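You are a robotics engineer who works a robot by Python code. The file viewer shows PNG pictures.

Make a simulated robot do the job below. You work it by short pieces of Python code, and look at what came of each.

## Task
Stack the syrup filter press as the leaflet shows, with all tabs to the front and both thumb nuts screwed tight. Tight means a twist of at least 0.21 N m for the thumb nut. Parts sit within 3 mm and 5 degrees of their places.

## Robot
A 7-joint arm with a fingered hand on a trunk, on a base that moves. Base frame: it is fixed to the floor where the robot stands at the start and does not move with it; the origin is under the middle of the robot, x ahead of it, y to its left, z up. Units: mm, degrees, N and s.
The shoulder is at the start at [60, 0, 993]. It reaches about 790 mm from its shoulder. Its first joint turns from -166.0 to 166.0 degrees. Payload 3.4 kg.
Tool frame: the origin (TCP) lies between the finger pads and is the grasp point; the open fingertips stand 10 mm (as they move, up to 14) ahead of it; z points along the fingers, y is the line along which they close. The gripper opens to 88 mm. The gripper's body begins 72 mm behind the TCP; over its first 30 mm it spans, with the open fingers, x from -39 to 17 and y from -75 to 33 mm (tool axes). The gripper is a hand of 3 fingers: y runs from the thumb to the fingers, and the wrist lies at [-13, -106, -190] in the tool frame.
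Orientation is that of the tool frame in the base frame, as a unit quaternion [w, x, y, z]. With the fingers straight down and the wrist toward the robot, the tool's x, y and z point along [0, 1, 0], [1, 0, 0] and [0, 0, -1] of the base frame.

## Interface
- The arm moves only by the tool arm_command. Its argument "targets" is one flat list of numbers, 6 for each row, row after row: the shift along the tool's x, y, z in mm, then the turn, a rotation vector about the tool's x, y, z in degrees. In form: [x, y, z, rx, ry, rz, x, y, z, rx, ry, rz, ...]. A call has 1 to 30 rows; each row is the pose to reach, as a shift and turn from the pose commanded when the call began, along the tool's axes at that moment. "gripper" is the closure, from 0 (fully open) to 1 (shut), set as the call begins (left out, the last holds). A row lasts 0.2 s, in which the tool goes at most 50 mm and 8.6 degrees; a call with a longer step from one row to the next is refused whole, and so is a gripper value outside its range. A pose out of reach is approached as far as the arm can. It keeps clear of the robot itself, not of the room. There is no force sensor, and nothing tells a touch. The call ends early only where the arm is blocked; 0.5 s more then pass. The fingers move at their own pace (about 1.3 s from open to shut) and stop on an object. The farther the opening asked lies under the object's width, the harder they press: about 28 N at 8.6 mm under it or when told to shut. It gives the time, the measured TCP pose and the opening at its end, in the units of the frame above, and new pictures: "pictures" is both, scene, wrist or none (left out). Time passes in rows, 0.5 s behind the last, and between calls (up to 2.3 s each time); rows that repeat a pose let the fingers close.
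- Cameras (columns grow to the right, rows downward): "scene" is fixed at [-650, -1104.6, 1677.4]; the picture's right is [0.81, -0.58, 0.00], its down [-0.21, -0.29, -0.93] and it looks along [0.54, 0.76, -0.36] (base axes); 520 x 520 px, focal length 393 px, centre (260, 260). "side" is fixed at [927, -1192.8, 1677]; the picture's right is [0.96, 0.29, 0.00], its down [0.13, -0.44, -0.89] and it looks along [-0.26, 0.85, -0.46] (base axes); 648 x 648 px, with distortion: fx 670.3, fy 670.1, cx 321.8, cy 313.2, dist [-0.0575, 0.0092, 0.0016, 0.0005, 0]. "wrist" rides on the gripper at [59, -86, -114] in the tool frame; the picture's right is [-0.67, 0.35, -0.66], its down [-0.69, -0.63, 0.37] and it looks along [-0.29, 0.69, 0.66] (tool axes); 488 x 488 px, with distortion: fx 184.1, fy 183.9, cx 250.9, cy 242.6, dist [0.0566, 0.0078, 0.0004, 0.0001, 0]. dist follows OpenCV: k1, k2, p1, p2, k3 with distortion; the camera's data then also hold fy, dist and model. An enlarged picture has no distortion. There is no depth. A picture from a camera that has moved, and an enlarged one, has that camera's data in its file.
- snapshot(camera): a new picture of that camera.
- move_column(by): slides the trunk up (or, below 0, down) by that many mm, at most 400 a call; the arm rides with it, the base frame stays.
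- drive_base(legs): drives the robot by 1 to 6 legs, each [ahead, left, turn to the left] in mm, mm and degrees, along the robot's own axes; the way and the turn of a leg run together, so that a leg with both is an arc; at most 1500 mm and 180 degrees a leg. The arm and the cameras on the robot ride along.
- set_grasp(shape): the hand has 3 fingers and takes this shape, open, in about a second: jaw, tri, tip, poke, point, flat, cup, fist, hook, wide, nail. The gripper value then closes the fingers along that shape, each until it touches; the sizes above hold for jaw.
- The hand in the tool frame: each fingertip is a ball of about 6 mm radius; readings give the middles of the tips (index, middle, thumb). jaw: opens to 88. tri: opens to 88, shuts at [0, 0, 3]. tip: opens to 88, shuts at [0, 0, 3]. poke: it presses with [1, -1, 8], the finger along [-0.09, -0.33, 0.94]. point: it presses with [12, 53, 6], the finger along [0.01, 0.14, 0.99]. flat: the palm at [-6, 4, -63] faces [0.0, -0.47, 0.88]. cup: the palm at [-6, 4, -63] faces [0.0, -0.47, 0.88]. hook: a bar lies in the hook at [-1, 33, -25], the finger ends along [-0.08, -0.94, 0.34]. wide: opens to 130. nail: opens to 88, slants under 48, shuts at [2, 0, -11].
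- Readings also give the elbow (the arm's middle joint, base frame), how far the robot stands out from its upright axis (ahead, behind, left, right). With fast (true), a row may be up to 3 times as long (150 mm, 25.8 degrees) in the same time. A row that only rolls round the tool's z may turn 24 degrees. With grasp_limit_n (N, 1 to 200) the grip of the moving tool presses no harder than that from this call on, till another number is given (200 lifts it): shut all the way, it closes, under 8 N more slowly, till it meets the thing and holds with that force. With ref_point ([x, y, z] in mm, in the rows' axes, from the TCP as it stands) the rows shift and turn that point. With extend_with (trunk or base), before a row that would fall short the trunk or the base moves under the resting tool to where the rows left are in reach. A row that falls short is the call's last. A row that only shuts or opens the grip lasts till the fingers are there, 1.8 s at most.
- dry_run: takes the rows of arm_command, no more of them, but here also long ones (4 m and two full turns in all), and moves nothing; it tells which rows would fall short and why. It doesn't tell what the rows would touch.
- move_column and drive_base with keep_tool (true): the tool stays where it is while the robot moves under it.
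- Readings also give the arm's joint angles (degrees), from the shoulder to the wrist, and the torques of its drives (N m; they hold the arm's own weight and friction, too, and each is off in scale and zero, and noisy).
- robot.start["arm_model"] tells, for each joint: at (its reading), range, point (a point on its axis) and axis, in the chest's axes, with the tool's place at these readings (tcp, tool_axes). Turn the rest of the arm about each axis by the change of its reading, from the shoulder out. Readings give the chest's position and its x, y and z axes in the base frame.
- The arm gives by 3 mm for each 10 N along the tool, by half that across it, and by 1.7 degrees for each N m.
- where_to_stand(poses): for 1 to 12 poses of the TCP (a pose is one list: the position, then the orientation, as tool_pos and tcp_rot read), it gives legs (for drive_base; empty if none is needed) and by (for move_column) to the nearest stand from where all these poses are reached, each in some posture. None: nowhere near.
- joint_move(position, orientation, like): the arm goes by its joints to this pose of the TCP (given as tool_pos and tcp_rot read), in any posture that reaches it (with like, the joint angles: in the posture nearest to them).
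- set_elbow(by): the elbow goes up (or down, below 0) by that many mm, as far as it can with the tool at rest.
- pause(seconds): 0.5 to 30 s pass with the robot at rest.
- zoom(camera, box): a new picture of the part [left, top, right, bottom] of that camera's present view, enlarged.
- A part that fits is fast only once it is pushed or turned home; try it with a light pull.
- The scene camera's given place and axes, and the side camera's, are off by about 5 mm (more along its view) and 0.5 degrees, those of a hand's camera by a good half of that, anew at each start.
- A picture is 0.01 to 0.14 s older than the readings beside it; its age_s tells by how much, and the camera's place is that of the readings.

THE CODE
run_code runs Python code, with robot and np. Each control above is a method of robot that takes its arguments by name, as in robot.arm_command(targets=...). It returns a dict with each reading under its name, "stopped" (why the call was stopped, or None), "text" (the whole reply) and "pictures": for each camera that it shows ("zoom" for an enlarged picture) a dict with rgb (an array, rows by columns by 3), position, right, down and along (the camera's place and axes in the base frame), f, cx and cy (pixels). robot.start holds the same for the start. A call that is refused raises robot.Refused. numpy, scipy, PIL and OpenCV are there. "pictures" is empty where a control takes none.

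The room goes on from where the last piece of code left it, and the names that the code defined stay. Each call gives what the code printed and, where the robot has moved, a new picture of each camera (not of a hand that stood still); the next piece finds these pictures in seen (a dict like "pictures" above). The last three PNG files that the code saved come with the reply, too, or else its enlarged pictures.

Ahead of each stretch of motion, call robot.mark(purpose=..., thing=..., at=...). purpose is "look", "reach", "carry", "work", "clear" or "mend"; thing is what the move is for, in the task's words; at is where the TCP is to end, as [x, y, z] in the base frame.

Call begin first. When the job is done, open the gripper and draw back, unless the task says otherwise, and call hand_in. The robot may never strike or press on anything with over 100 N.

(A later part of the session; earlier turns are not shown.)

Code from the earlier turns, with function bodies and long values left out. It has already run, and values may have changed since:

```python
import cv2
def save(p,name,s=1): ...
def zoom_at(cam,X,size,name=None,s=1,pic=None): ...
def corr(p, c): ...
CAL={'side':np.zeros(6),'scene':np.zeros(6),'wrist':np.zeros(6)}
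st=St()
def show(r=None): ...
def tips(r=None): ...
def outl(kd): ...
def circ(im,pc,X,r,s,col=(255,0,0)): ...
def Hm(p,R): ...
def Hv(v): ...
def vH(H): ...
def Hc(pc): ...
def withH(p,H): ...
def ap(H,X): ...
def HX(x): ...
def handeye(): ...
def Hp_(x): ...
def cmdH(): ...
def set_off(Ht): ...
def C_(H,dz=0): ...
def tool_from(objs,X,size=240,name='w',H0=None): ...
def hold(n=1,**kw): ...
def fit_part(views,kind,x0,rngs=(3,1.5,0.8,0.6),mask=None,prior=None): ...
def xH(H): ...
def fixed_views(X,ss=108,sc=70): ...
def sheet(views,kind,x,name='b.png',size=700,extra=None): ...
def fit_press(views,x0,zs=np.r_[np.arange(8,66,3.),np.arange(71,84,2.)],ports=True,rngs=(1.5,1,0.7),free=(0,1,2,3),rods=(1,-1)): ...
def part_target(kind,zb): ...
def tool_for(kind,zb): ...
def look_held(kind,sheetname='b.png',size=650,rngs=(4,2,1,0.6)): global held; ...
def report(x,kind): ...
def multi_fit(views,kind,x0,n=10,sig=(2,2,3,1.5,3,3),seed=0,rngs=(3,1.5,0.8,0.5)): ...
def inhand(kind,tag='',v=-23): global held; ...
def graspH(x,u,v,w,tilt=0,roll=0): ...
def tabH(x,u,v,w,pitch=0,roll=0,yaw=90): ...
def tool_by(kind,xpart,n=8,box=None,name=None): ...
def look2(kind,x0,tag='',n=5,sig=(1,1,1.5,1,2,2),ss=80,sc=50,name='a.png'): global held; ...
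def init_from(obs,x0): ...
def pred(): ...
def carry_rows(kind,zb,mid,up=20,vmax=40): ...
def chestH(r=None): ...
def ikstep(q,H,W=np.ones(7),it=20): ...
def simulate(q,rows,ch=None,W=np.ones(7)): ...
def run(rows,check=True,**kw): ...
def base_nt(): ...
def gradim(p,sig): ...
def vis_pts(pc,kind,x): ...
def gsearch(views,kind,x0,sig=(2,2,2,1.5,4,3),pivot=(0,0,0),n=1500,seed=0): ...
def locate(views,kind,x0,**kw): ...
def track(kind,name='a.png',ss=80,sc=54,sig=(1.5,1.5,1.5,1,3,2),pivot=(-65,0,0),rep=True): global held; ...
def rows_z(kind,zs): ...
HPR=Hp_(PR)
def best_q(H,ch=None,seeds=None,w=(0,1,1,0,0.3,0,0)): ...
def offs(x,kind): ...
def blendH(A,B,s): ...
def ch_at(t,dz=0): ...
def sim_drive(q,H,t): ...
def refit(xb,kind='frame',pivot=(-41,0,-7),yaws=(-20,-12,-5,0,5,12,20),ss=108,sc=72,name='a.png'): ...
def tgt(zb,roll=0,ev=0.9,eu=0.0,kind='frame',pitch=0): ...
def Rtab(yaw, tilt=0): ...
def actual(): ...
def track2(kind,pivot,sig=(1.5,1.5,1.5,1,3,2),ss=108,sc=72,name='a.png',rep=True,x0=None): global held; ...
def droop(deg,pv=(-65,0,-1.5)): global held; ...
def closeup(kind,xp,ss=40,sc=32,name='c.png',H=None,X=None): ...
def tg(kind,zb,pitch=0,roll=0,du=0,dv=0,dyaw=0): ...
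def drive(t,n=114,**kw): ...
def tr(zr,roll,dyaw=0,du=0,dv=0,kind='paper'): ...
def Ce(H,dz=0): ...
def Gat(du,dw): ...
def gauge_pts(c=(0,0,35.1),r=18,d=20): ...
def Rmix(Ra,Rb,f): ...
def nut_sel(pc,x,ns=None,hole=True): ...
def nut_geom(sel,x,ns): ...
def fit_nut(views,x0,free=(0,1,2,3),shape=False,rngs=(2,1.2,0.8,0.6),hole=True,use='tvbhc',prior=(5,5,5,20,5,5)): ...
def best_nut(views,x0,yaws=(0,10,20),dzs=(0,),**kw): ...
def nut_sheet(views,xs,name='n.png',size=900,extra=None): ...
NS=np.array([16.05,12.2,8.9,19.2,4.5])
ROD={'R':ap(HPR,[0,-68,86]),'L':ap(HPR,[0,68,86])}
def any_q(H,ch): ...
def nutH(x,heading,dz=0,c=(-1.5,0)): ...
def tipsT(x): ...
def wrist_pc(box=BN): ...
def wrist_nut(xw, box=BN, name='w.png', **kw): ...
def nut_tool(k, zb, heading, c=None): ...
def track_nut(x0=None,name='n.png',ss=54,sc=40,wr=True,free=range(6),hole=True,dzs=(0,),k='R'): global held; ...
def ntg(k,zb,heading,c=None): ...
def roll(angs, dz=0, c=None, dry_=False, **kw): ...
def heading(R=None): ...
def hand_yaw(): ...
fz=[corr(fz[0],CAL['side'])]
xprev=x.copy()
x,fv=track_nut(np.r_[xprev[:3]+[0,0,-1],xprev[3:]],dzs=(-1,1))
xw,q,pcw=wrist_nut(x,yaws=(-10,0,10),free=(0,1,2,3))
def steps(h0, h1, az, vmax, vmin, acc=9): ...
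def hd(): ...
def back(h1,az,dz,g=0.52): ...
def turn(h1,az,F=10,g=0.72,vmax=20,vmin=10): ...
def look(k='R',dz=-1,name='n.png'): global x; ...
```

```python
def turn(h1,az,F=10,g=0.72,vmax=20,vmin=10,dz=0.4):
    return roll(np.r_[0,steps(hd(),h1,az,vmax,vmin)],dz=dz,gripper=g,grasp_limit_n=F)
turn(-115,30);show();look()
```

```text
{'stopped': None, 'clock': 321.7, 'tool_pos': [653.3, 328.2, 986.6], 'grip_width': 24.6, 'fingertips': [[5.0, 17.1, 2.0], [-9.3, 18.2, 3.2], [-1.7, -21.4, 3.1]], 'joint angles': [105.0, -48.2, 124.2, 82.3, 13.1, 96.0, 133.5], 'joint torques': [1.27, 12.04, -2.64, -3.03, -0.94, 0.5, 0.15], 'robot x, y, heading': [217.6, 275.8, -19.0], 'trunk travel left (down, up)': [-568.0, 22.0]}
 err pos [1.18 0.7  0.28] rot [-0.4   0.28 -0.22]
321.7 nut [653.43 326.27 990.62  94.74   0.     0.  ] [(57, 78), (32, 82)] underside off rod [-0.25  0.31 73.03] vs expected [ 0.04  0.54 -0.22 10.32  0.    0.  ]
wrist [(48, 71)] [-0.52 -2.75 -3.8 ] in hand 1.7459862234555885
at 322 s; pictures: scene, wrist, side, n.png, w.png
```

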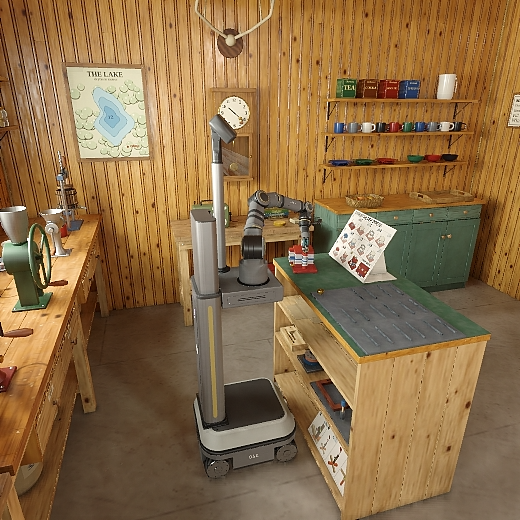

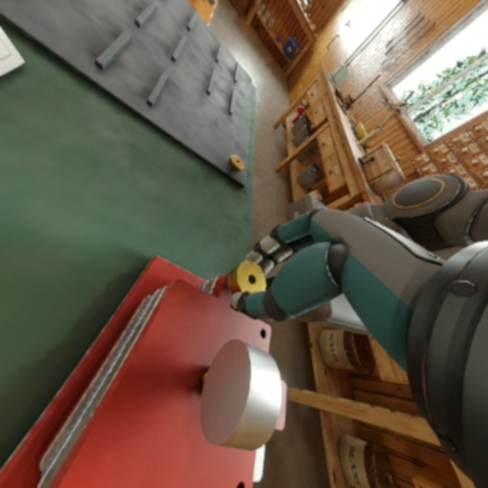

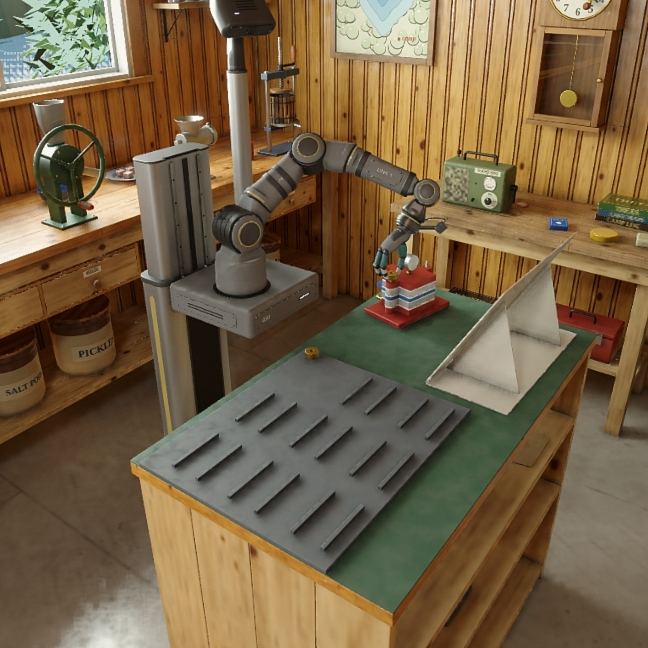

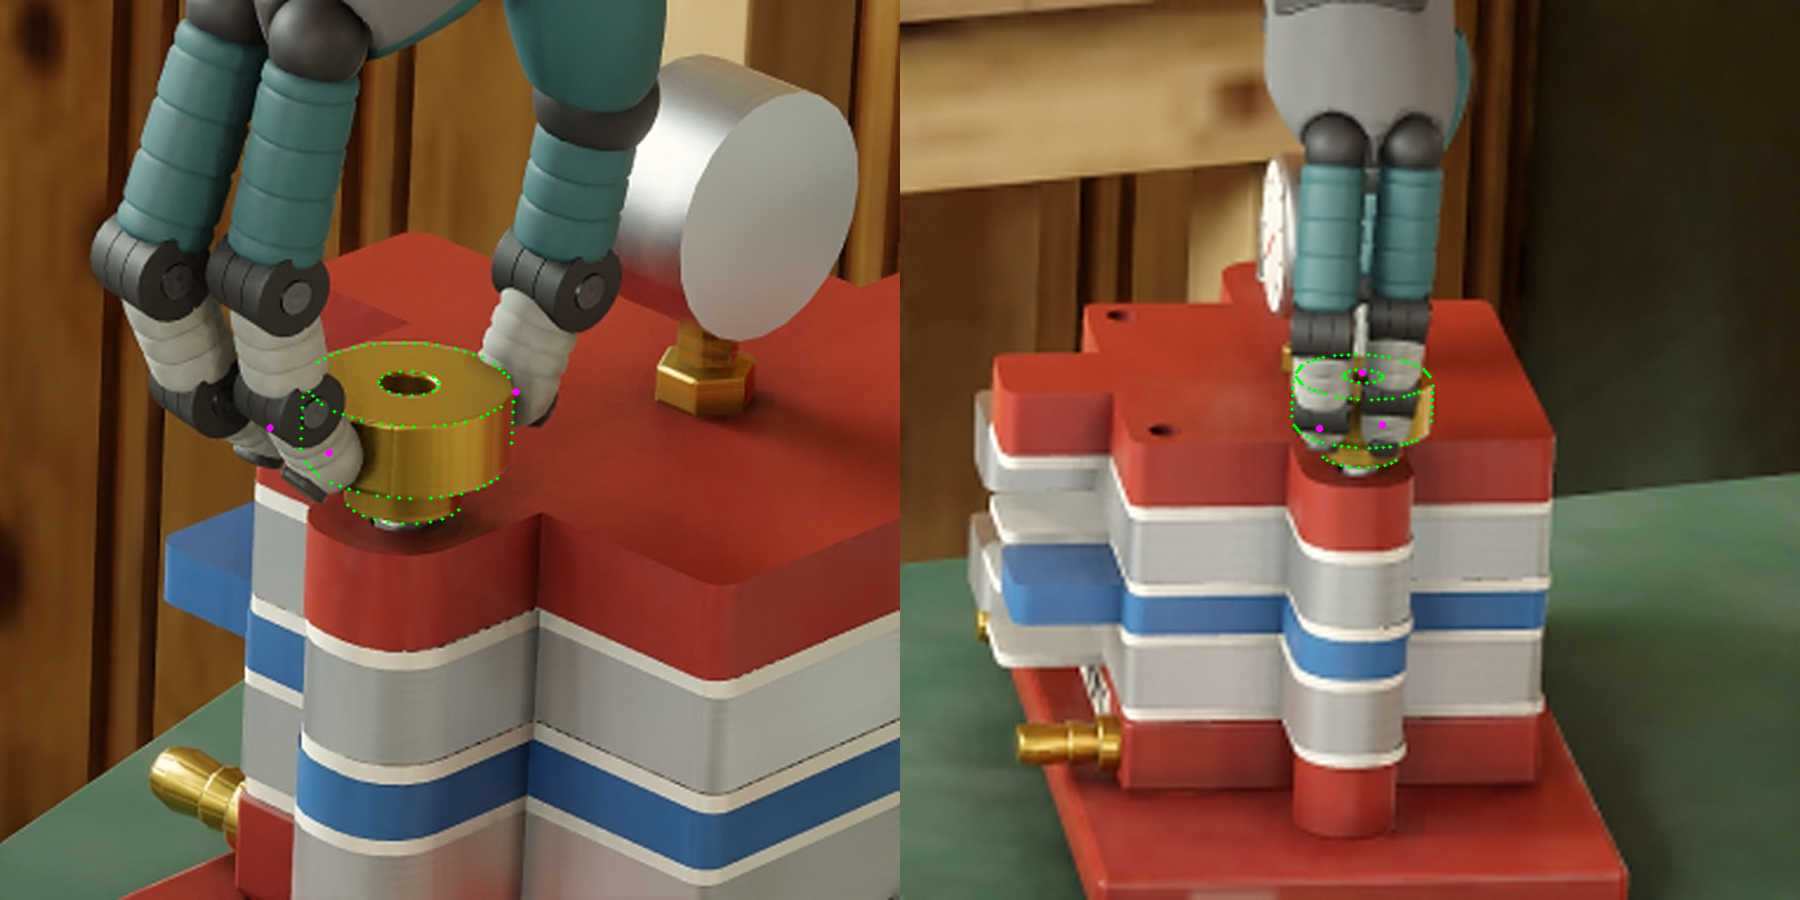

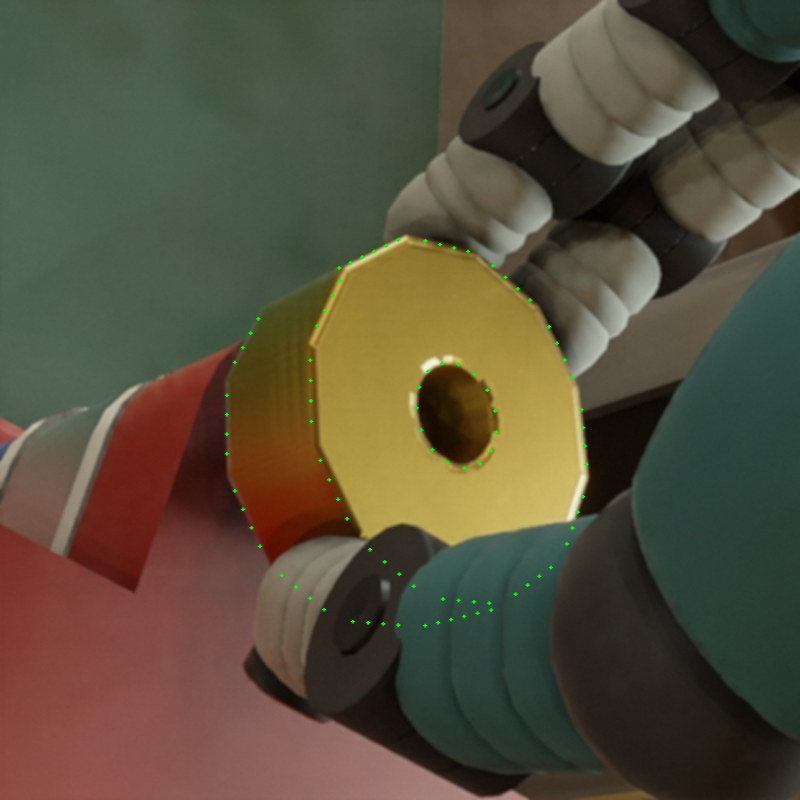

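```python
for i in range(2):
    back(172,30,0.7);print(st.r['joint angles'],st.r['stopped'])
    turn(-115,30,dz=0.4);show();look()
    if x[2]-NS[3]-HPR[2,3]<71.2: break
```

```text
[21.0, 76.8, 90.7, 79.2, -42.0, 106.2, -107.1] None
{'stopped': None, 'clock': 332.4, 'tool_pos': [653.1, 327.6, 984.7], 'grip_width': 25.0, 'fingertips': [[4.9, 17.1, 3.9], [-9.0, 17.2, 3.1], [-2.2, -19.8, 1.9]], 'joint angles': [106.0, -47.6, 126.1, 82.2, 12.1, 95.7, 134.4], 'joint torques': [1.84, 10.99, -2.92, -2.87, -1.36, 0.82, 0.17], 'robot x, y, heading': [217.6, 275.8, -19.0], 'trunk travel left (down, up)': [-568.0, 22.0]}
 err pos [ 0.97  0.1  -0.52] rot [-0.42  0.54 -0.18]
332.4 nut [653.44 326.1  989.8   93.31   0.     0.  ] [(59, 82), (27, 82)] underside off rod [-0.15  0.18 72.2 ] vs expected [ 0.06  0.37  0.17 -1.43  0.    0.  ]
wrist [(49, 71)] [-0.46 -2.31 -4.2 ] in hand 4.3471373416875
[21.1, 78.7, 92.1, 79.1, -43.6, 106.9, -106.4] None
{'stopped': None, 'clock': 342.9, 'tool_pos': [651.8, 326.9, 983.1], 'grip_width': 26.9, 'fingertips': [[4.8, 17.6, 2.9], [-10.0, 19.9, 3.5], [-0.7, -21.8, 2.5]], 'joint angles': [104.5, -49.4, 123.1, 82.3, 14.0, 96.1, 133.0], 'joint torques': [2.76, 10.89, -2.64, -2.83, -1.28, 0.76, 0.23], 'robot x, y, heading': [217.6, 275.8, -19.0], 'trunk travel left (down, up)': [-568.0, 22.0]}
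 err pos [-0.34 -0.6  -1.02] rot [-0.74  0.67 -0.33]
342.9 nut [653.54 325.97 988.92  97.22   0.     0.  ] [(54, 82), (41, 82)] underside off rod [ 0.01  0.12 71.33] vs expected [0.16 0.24 0.12 3.91 0.   0.  ]
wrist [(48, 67)] [-0.69 -3.06 -4.4 ] in hand 26.978325524522518
at 343 s; pictures: scene, wrist, side, n.png, w.png
```

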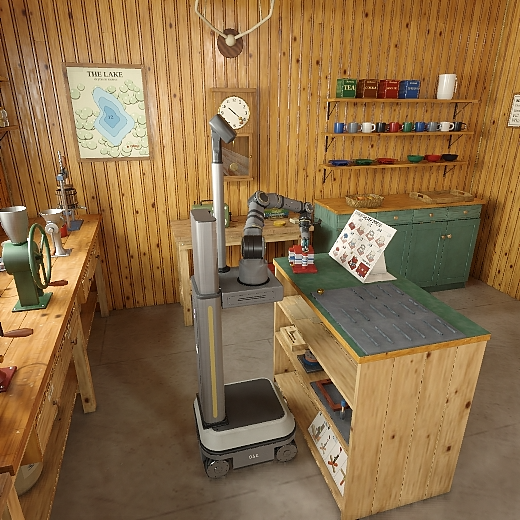

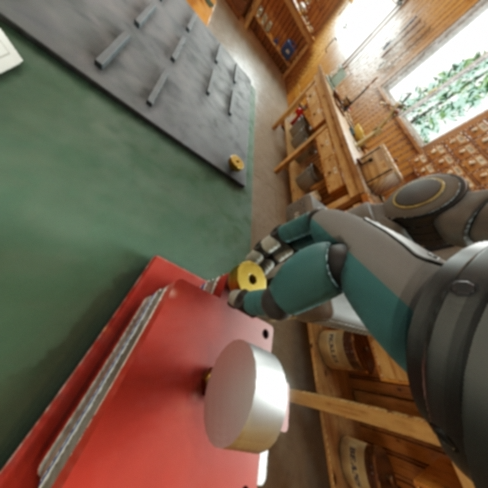

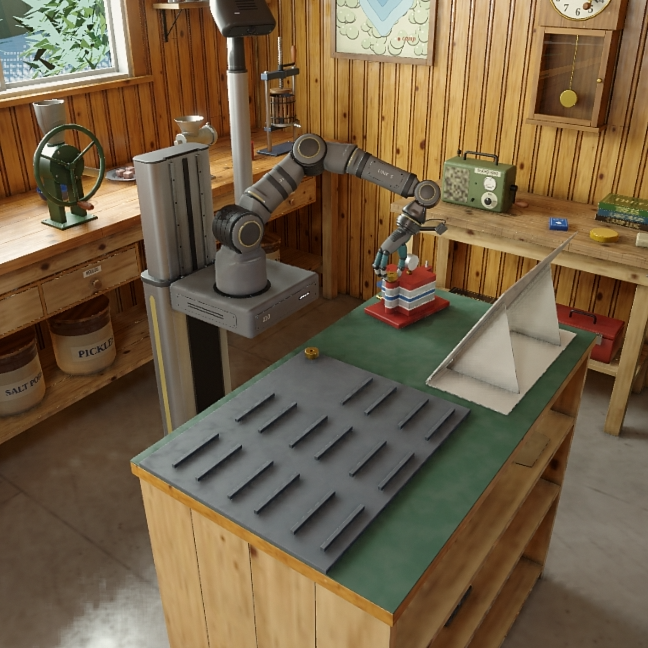

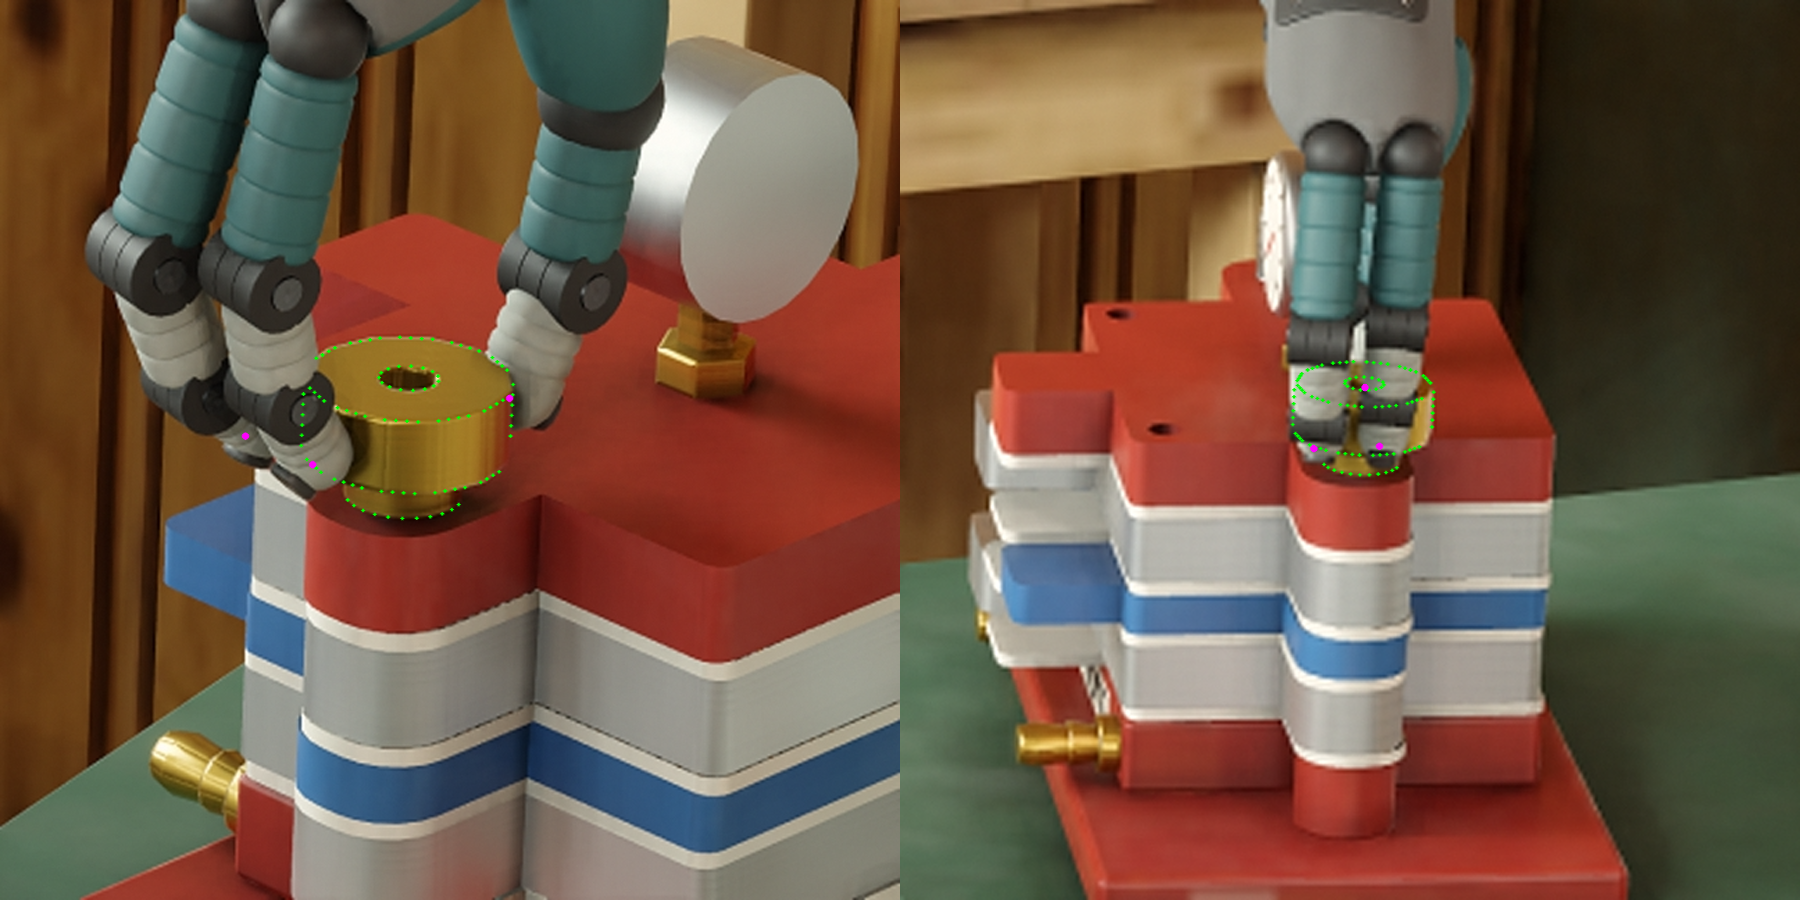

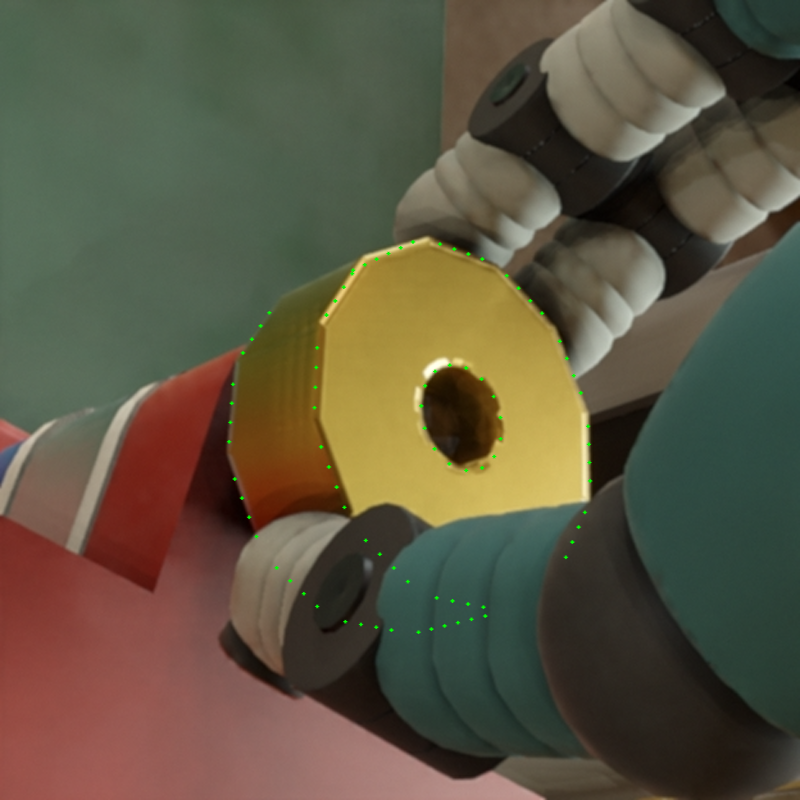

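```python
back(170,30,0.2);show();look(dz=0)
fz=fixed_views(ROD['R']+[0,0,-8],36,29)
nut_sheet(fz,[],'z.png',900)
```

```text
{'stopped': None, 'clock': 348.4, 'tool_pos': [651.2, 327.8, 984.5], 'grip_width': 41.8, 'fingertips': [[6.4, 27.0, 2.8], [-10.0, 26.2, 3.9], [0.9, -28.2, 1.7]], 'joint angles': [21.7, 79.2, 92.7, 79.8, -44.0, 106.1, -104.6], 'joint torques': [0.5, -11.95, 4.4, -1.83, 0.47, 0.37, -0.05], 'robot x, y, heading': [217.6, 275.8, -19.0], 'trunk travel left (down, up)': [-568.0, 22.0]}
 err pos [ 0.66 -0.58  0.59] rot [-0.01  0.52  0.01]
348.4 nut [653.36 325.74 989.11  99.97   0.     0.  ] [(58, 78), (51, 82)] underside off rod [-0.02 -0.17 71.51] vs expected [-0.02  0.    0.19  2.75  0.    0.  ]
wrist [(55, 75)] [-2.01 -1.1  -3.27] in hand 8.381016983402844
at 348 s; pictures: scene, wrist, side, n.png, w.png, z.png
```

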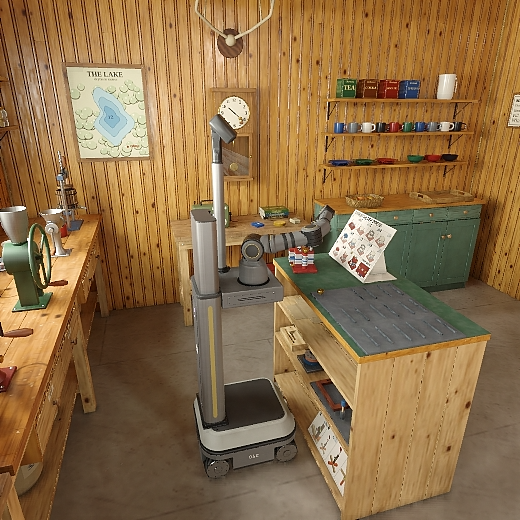

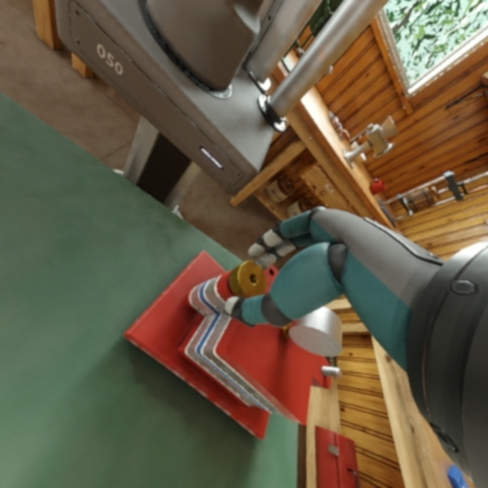

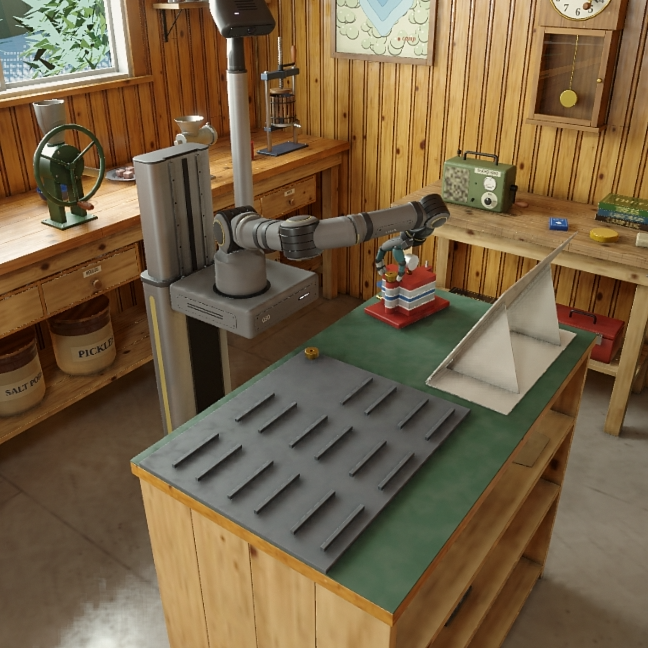

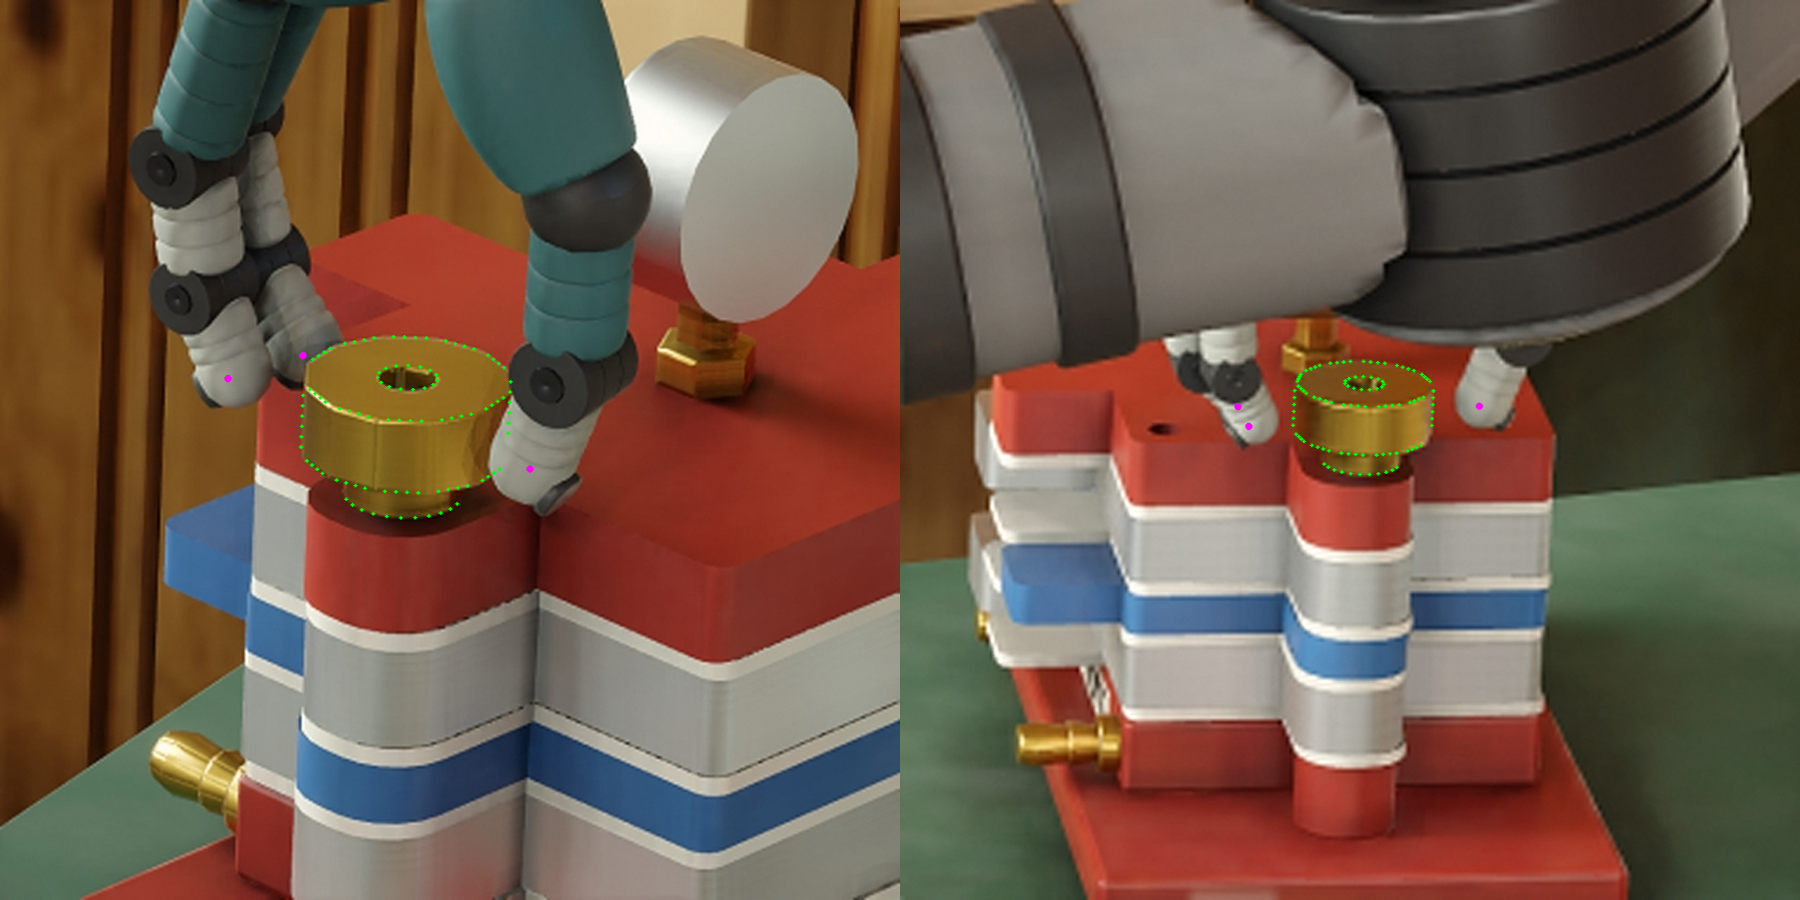

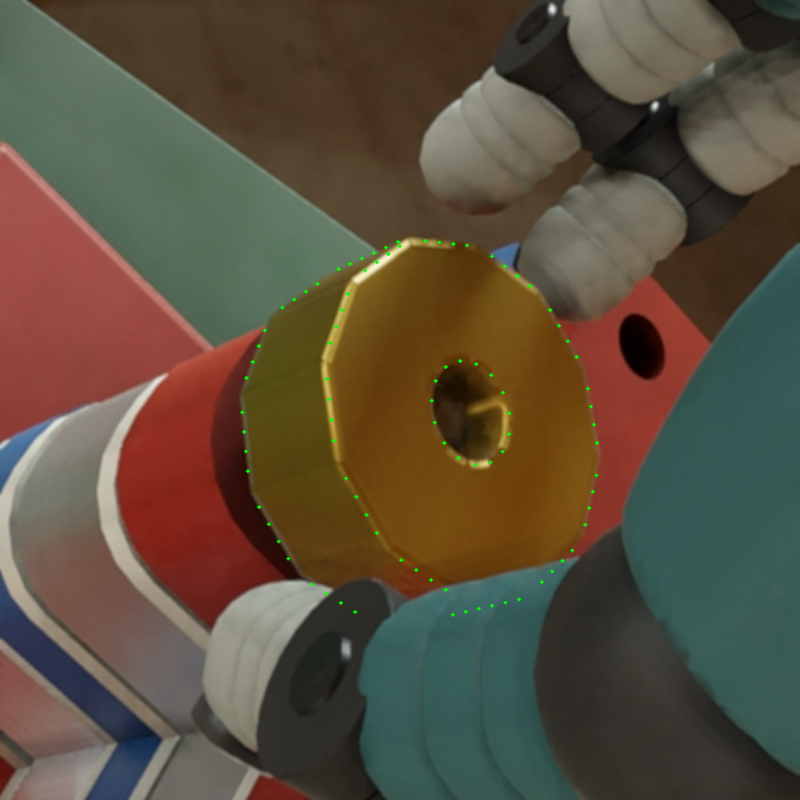

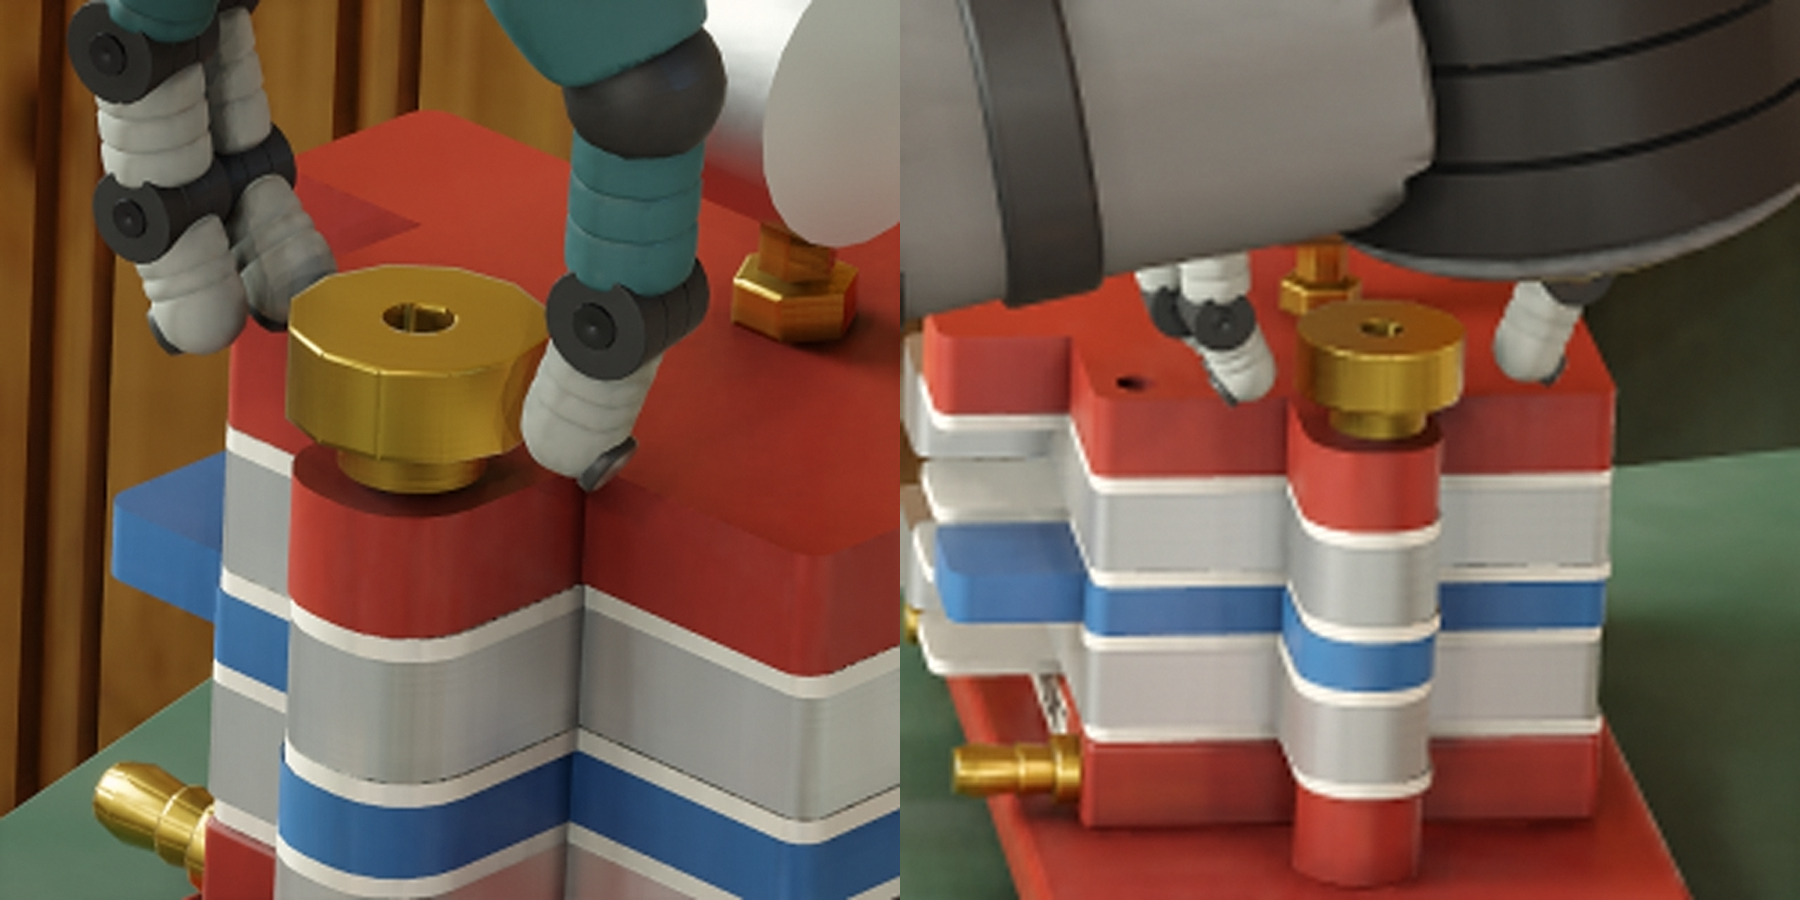

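```python
WL=[]
def look2(k='R',dz=0):
    global x
    x0=np.r_[ROD[k][:2],x[2]+dz,x[3],0,0]
    x,fv=track_nut(x0,dzs=(-0.4,0.4),free=(0,1,2,3),k=k)
    xw,q,pcw=wrist_nut(x,yaws=(-10,0,10),free=(0,1,2,3),name=None);print('wrist',q,tipsT(xw),'in hand',round((xw[3]-hand_yaw())%30,1),'nut yaw',round(xw[3]%30,1),'heading',round(hd(),1))
    WL.append(pcw['rgb']);save(np.hstack([cv2.resize(a,(600,600),interpolation=cv2.INTER_CUBIC) for a in WL[-3:]]),'w.png')
look2()
turn(80,30,F=200,g=0.8,vmax=15,dz=0.2);show();look2(dz=-0.3)
```

```text
348.4 nut [653.38 325.72 989.1  100.33   0.     0.  ] [(59, 78), (49, 82)] underside off rod [ 0.   -0.18 71.51] vs expected [-0.   -0.01 -0.01  0.36  0.    0.  ]
wrist [(50, 75)] [-1.96 -1.2  -3.43] in hand 8.0 nut yaw 8.7 heading 170.0
{'stopped': None, 'clock': 350.9, 'tool_pos': [649.3, 331.9, 984.7], 'grip_width': 22.7, 'fingertips': [[5.2, 17.7, 3.6], [-9.0, 18.2, 2.2], [1.3, -17.9, 2.2]], 'joint angles': [57.0, 54.5, 90.7, 120.5, -38.3, 39.5, -32.2], 'joint torques': [2.23, -6.97, 3.7, -5.34, -0.61, -1.5, -0.21], 'robot x, y, heading': [217.6, 275.8, -19.0], 'trunk travel left (down, up)': [-568.0, 22.0]}
 err pos [-2.01  1.54  0.98] rot [ 0.28  0.44 -0.2 ]
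350.9 nut [653.53 325.91 988.56  98.6    0.     0.  ] [(63, 78), (47, 82)] underside off rod [ 0.02  0.07 70.97] vs expected [ 0.15  0.18 -0.24 -1.73  0.    0.  ]
wrist [(43, 71)] [-2.11 -0.81 -4.11] in hand 7.2 nut yaw 7.6 heading 80.0
at 351 s; pictures: scene, wrist, side, n.png, w.png
```

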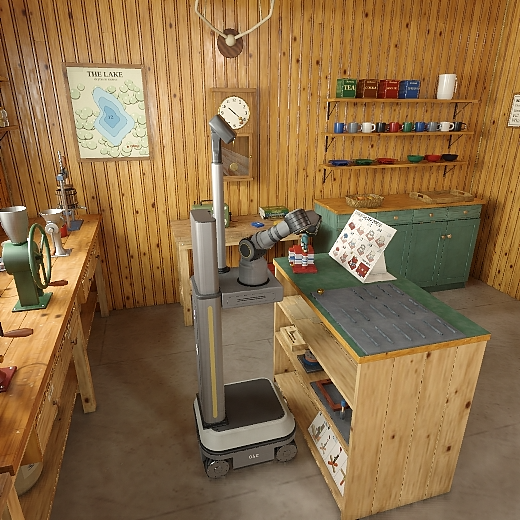

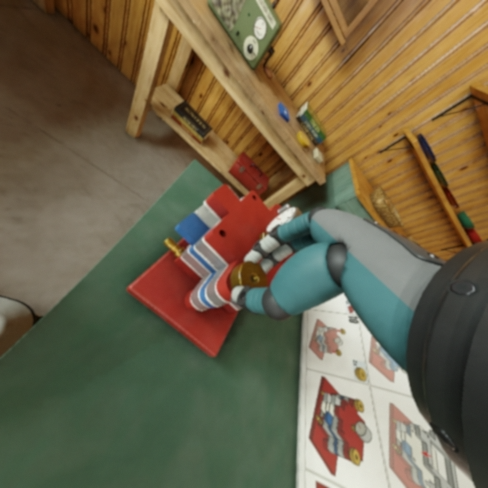

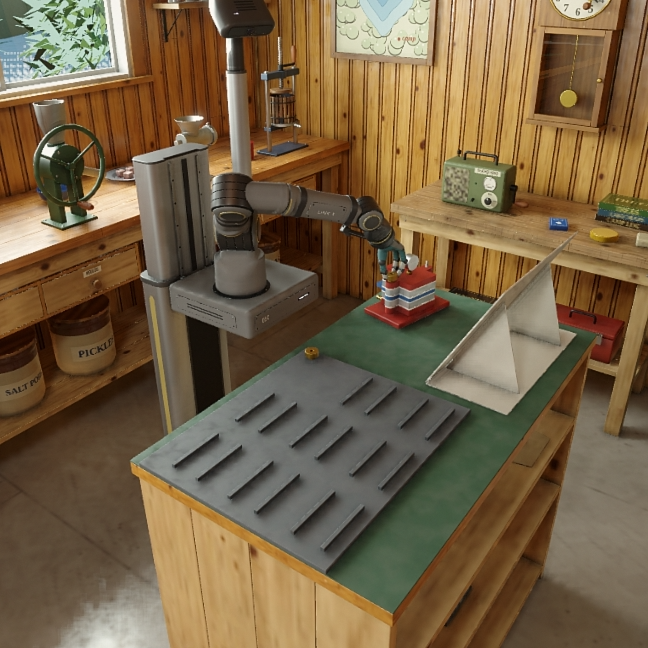

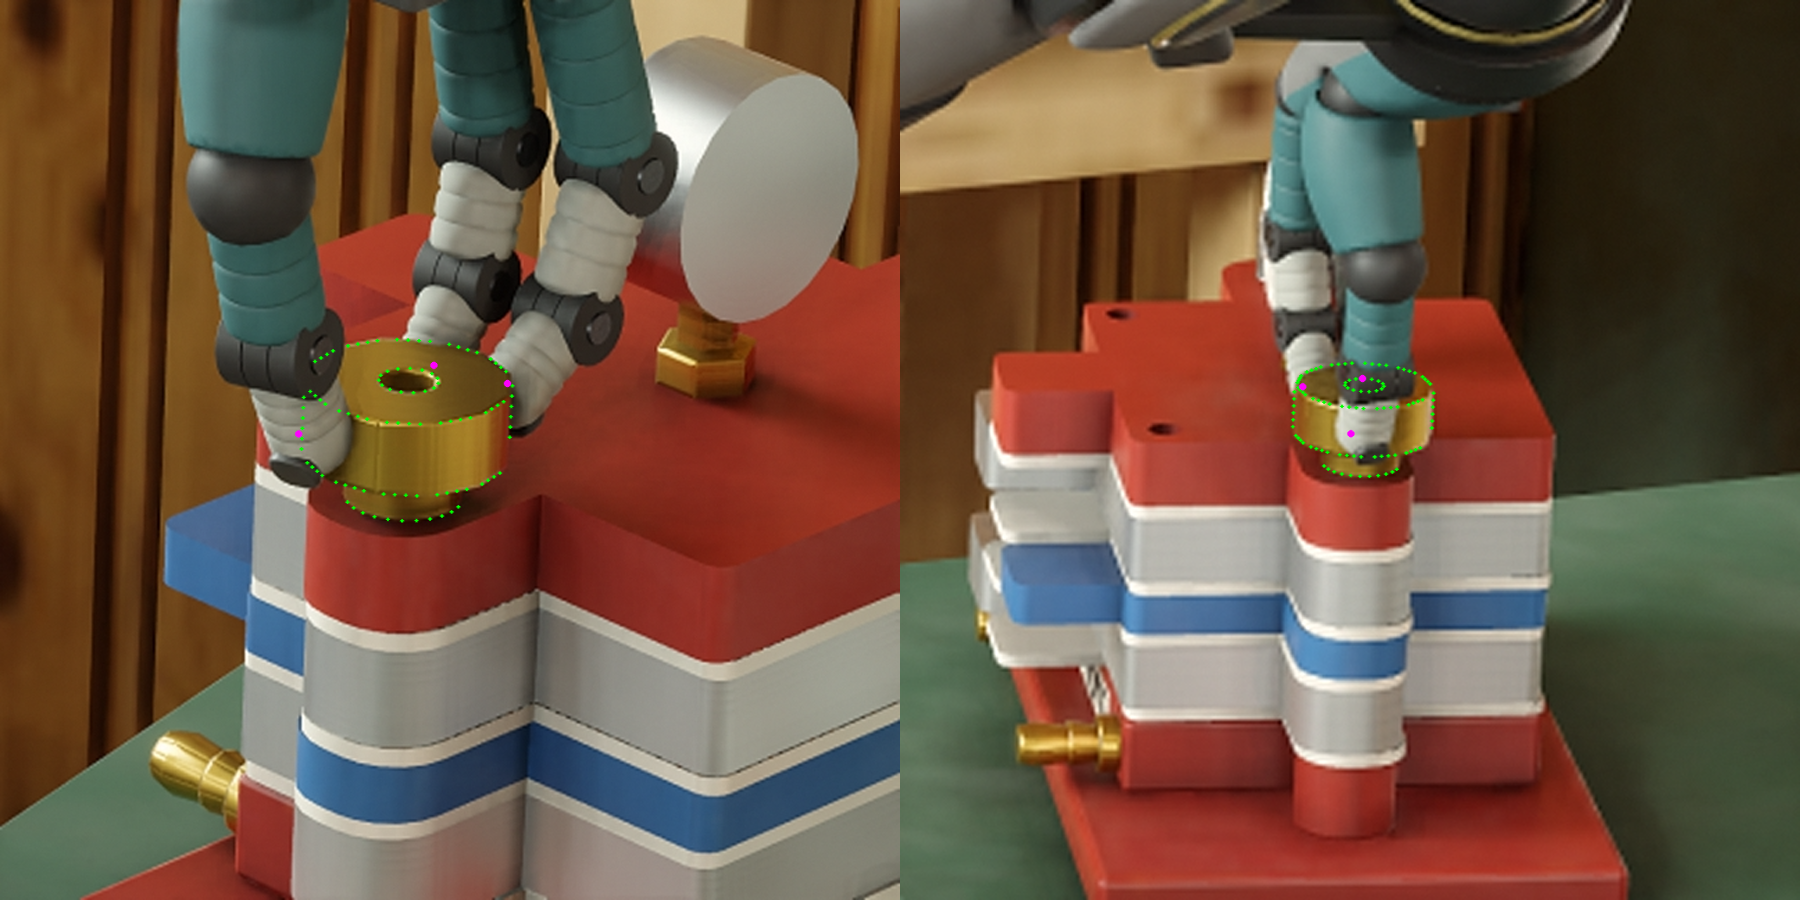

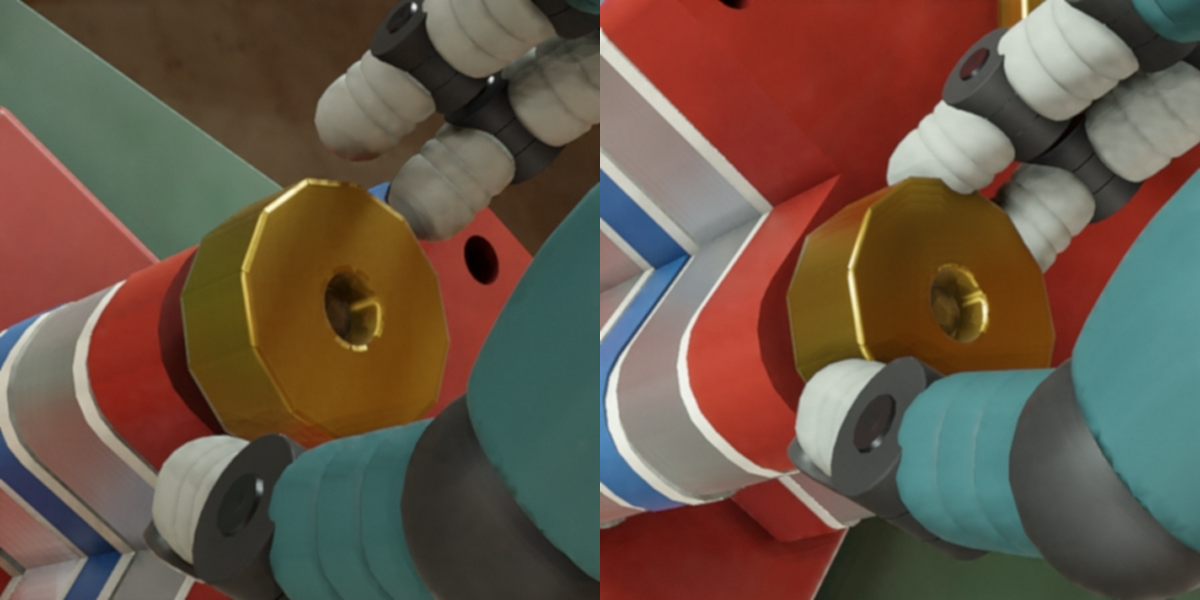

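```python
roll(steps(hd(),-115,30,18,10));show();look2(dz=-0.6)
```

```text
{'stopped': None, 'clock': 354.4, 'tool_pos': [653.8, 326.7, 982.1], 'grip_width': 22.4, 'fingertips': [[6.0, 15.1, 2.9], [-9.1, 16.9, 3.2], [-2.2, -19.2, 1.7]], 'joint angles': [104.8, -49.2, 123.2, 82.4, 14.1, 95.3, 133.0], 'joint torques': [2.11, 10.61, -2.31, -2.13, -1.08, 2.08, 0.01], 'robot x, y, heading': [217.6, 275.7, -19.0], 'trunk travel left (down, up)': [-568.0, 22.0]}
 err pos [ 1.65 -0.81 -1.62] rot [-0.38  0.03 -0.22]
354.4 nut [653.55 326.24 987.92 101.18   0.     0.  ] [(54, 78), (38, 82)] underside off rod [-0.14  0.36 70.32] vs expected [ 0.17  0.51 -0.04  2.59  0.    0.  ]
wrist [(47, 71)] [-3.71 -2.18 -4.17] in hand 14.0 nut yaw 29.5 heading -115.0
at 354 s; pictures: scene, wrist, side, n.png, w.png
```

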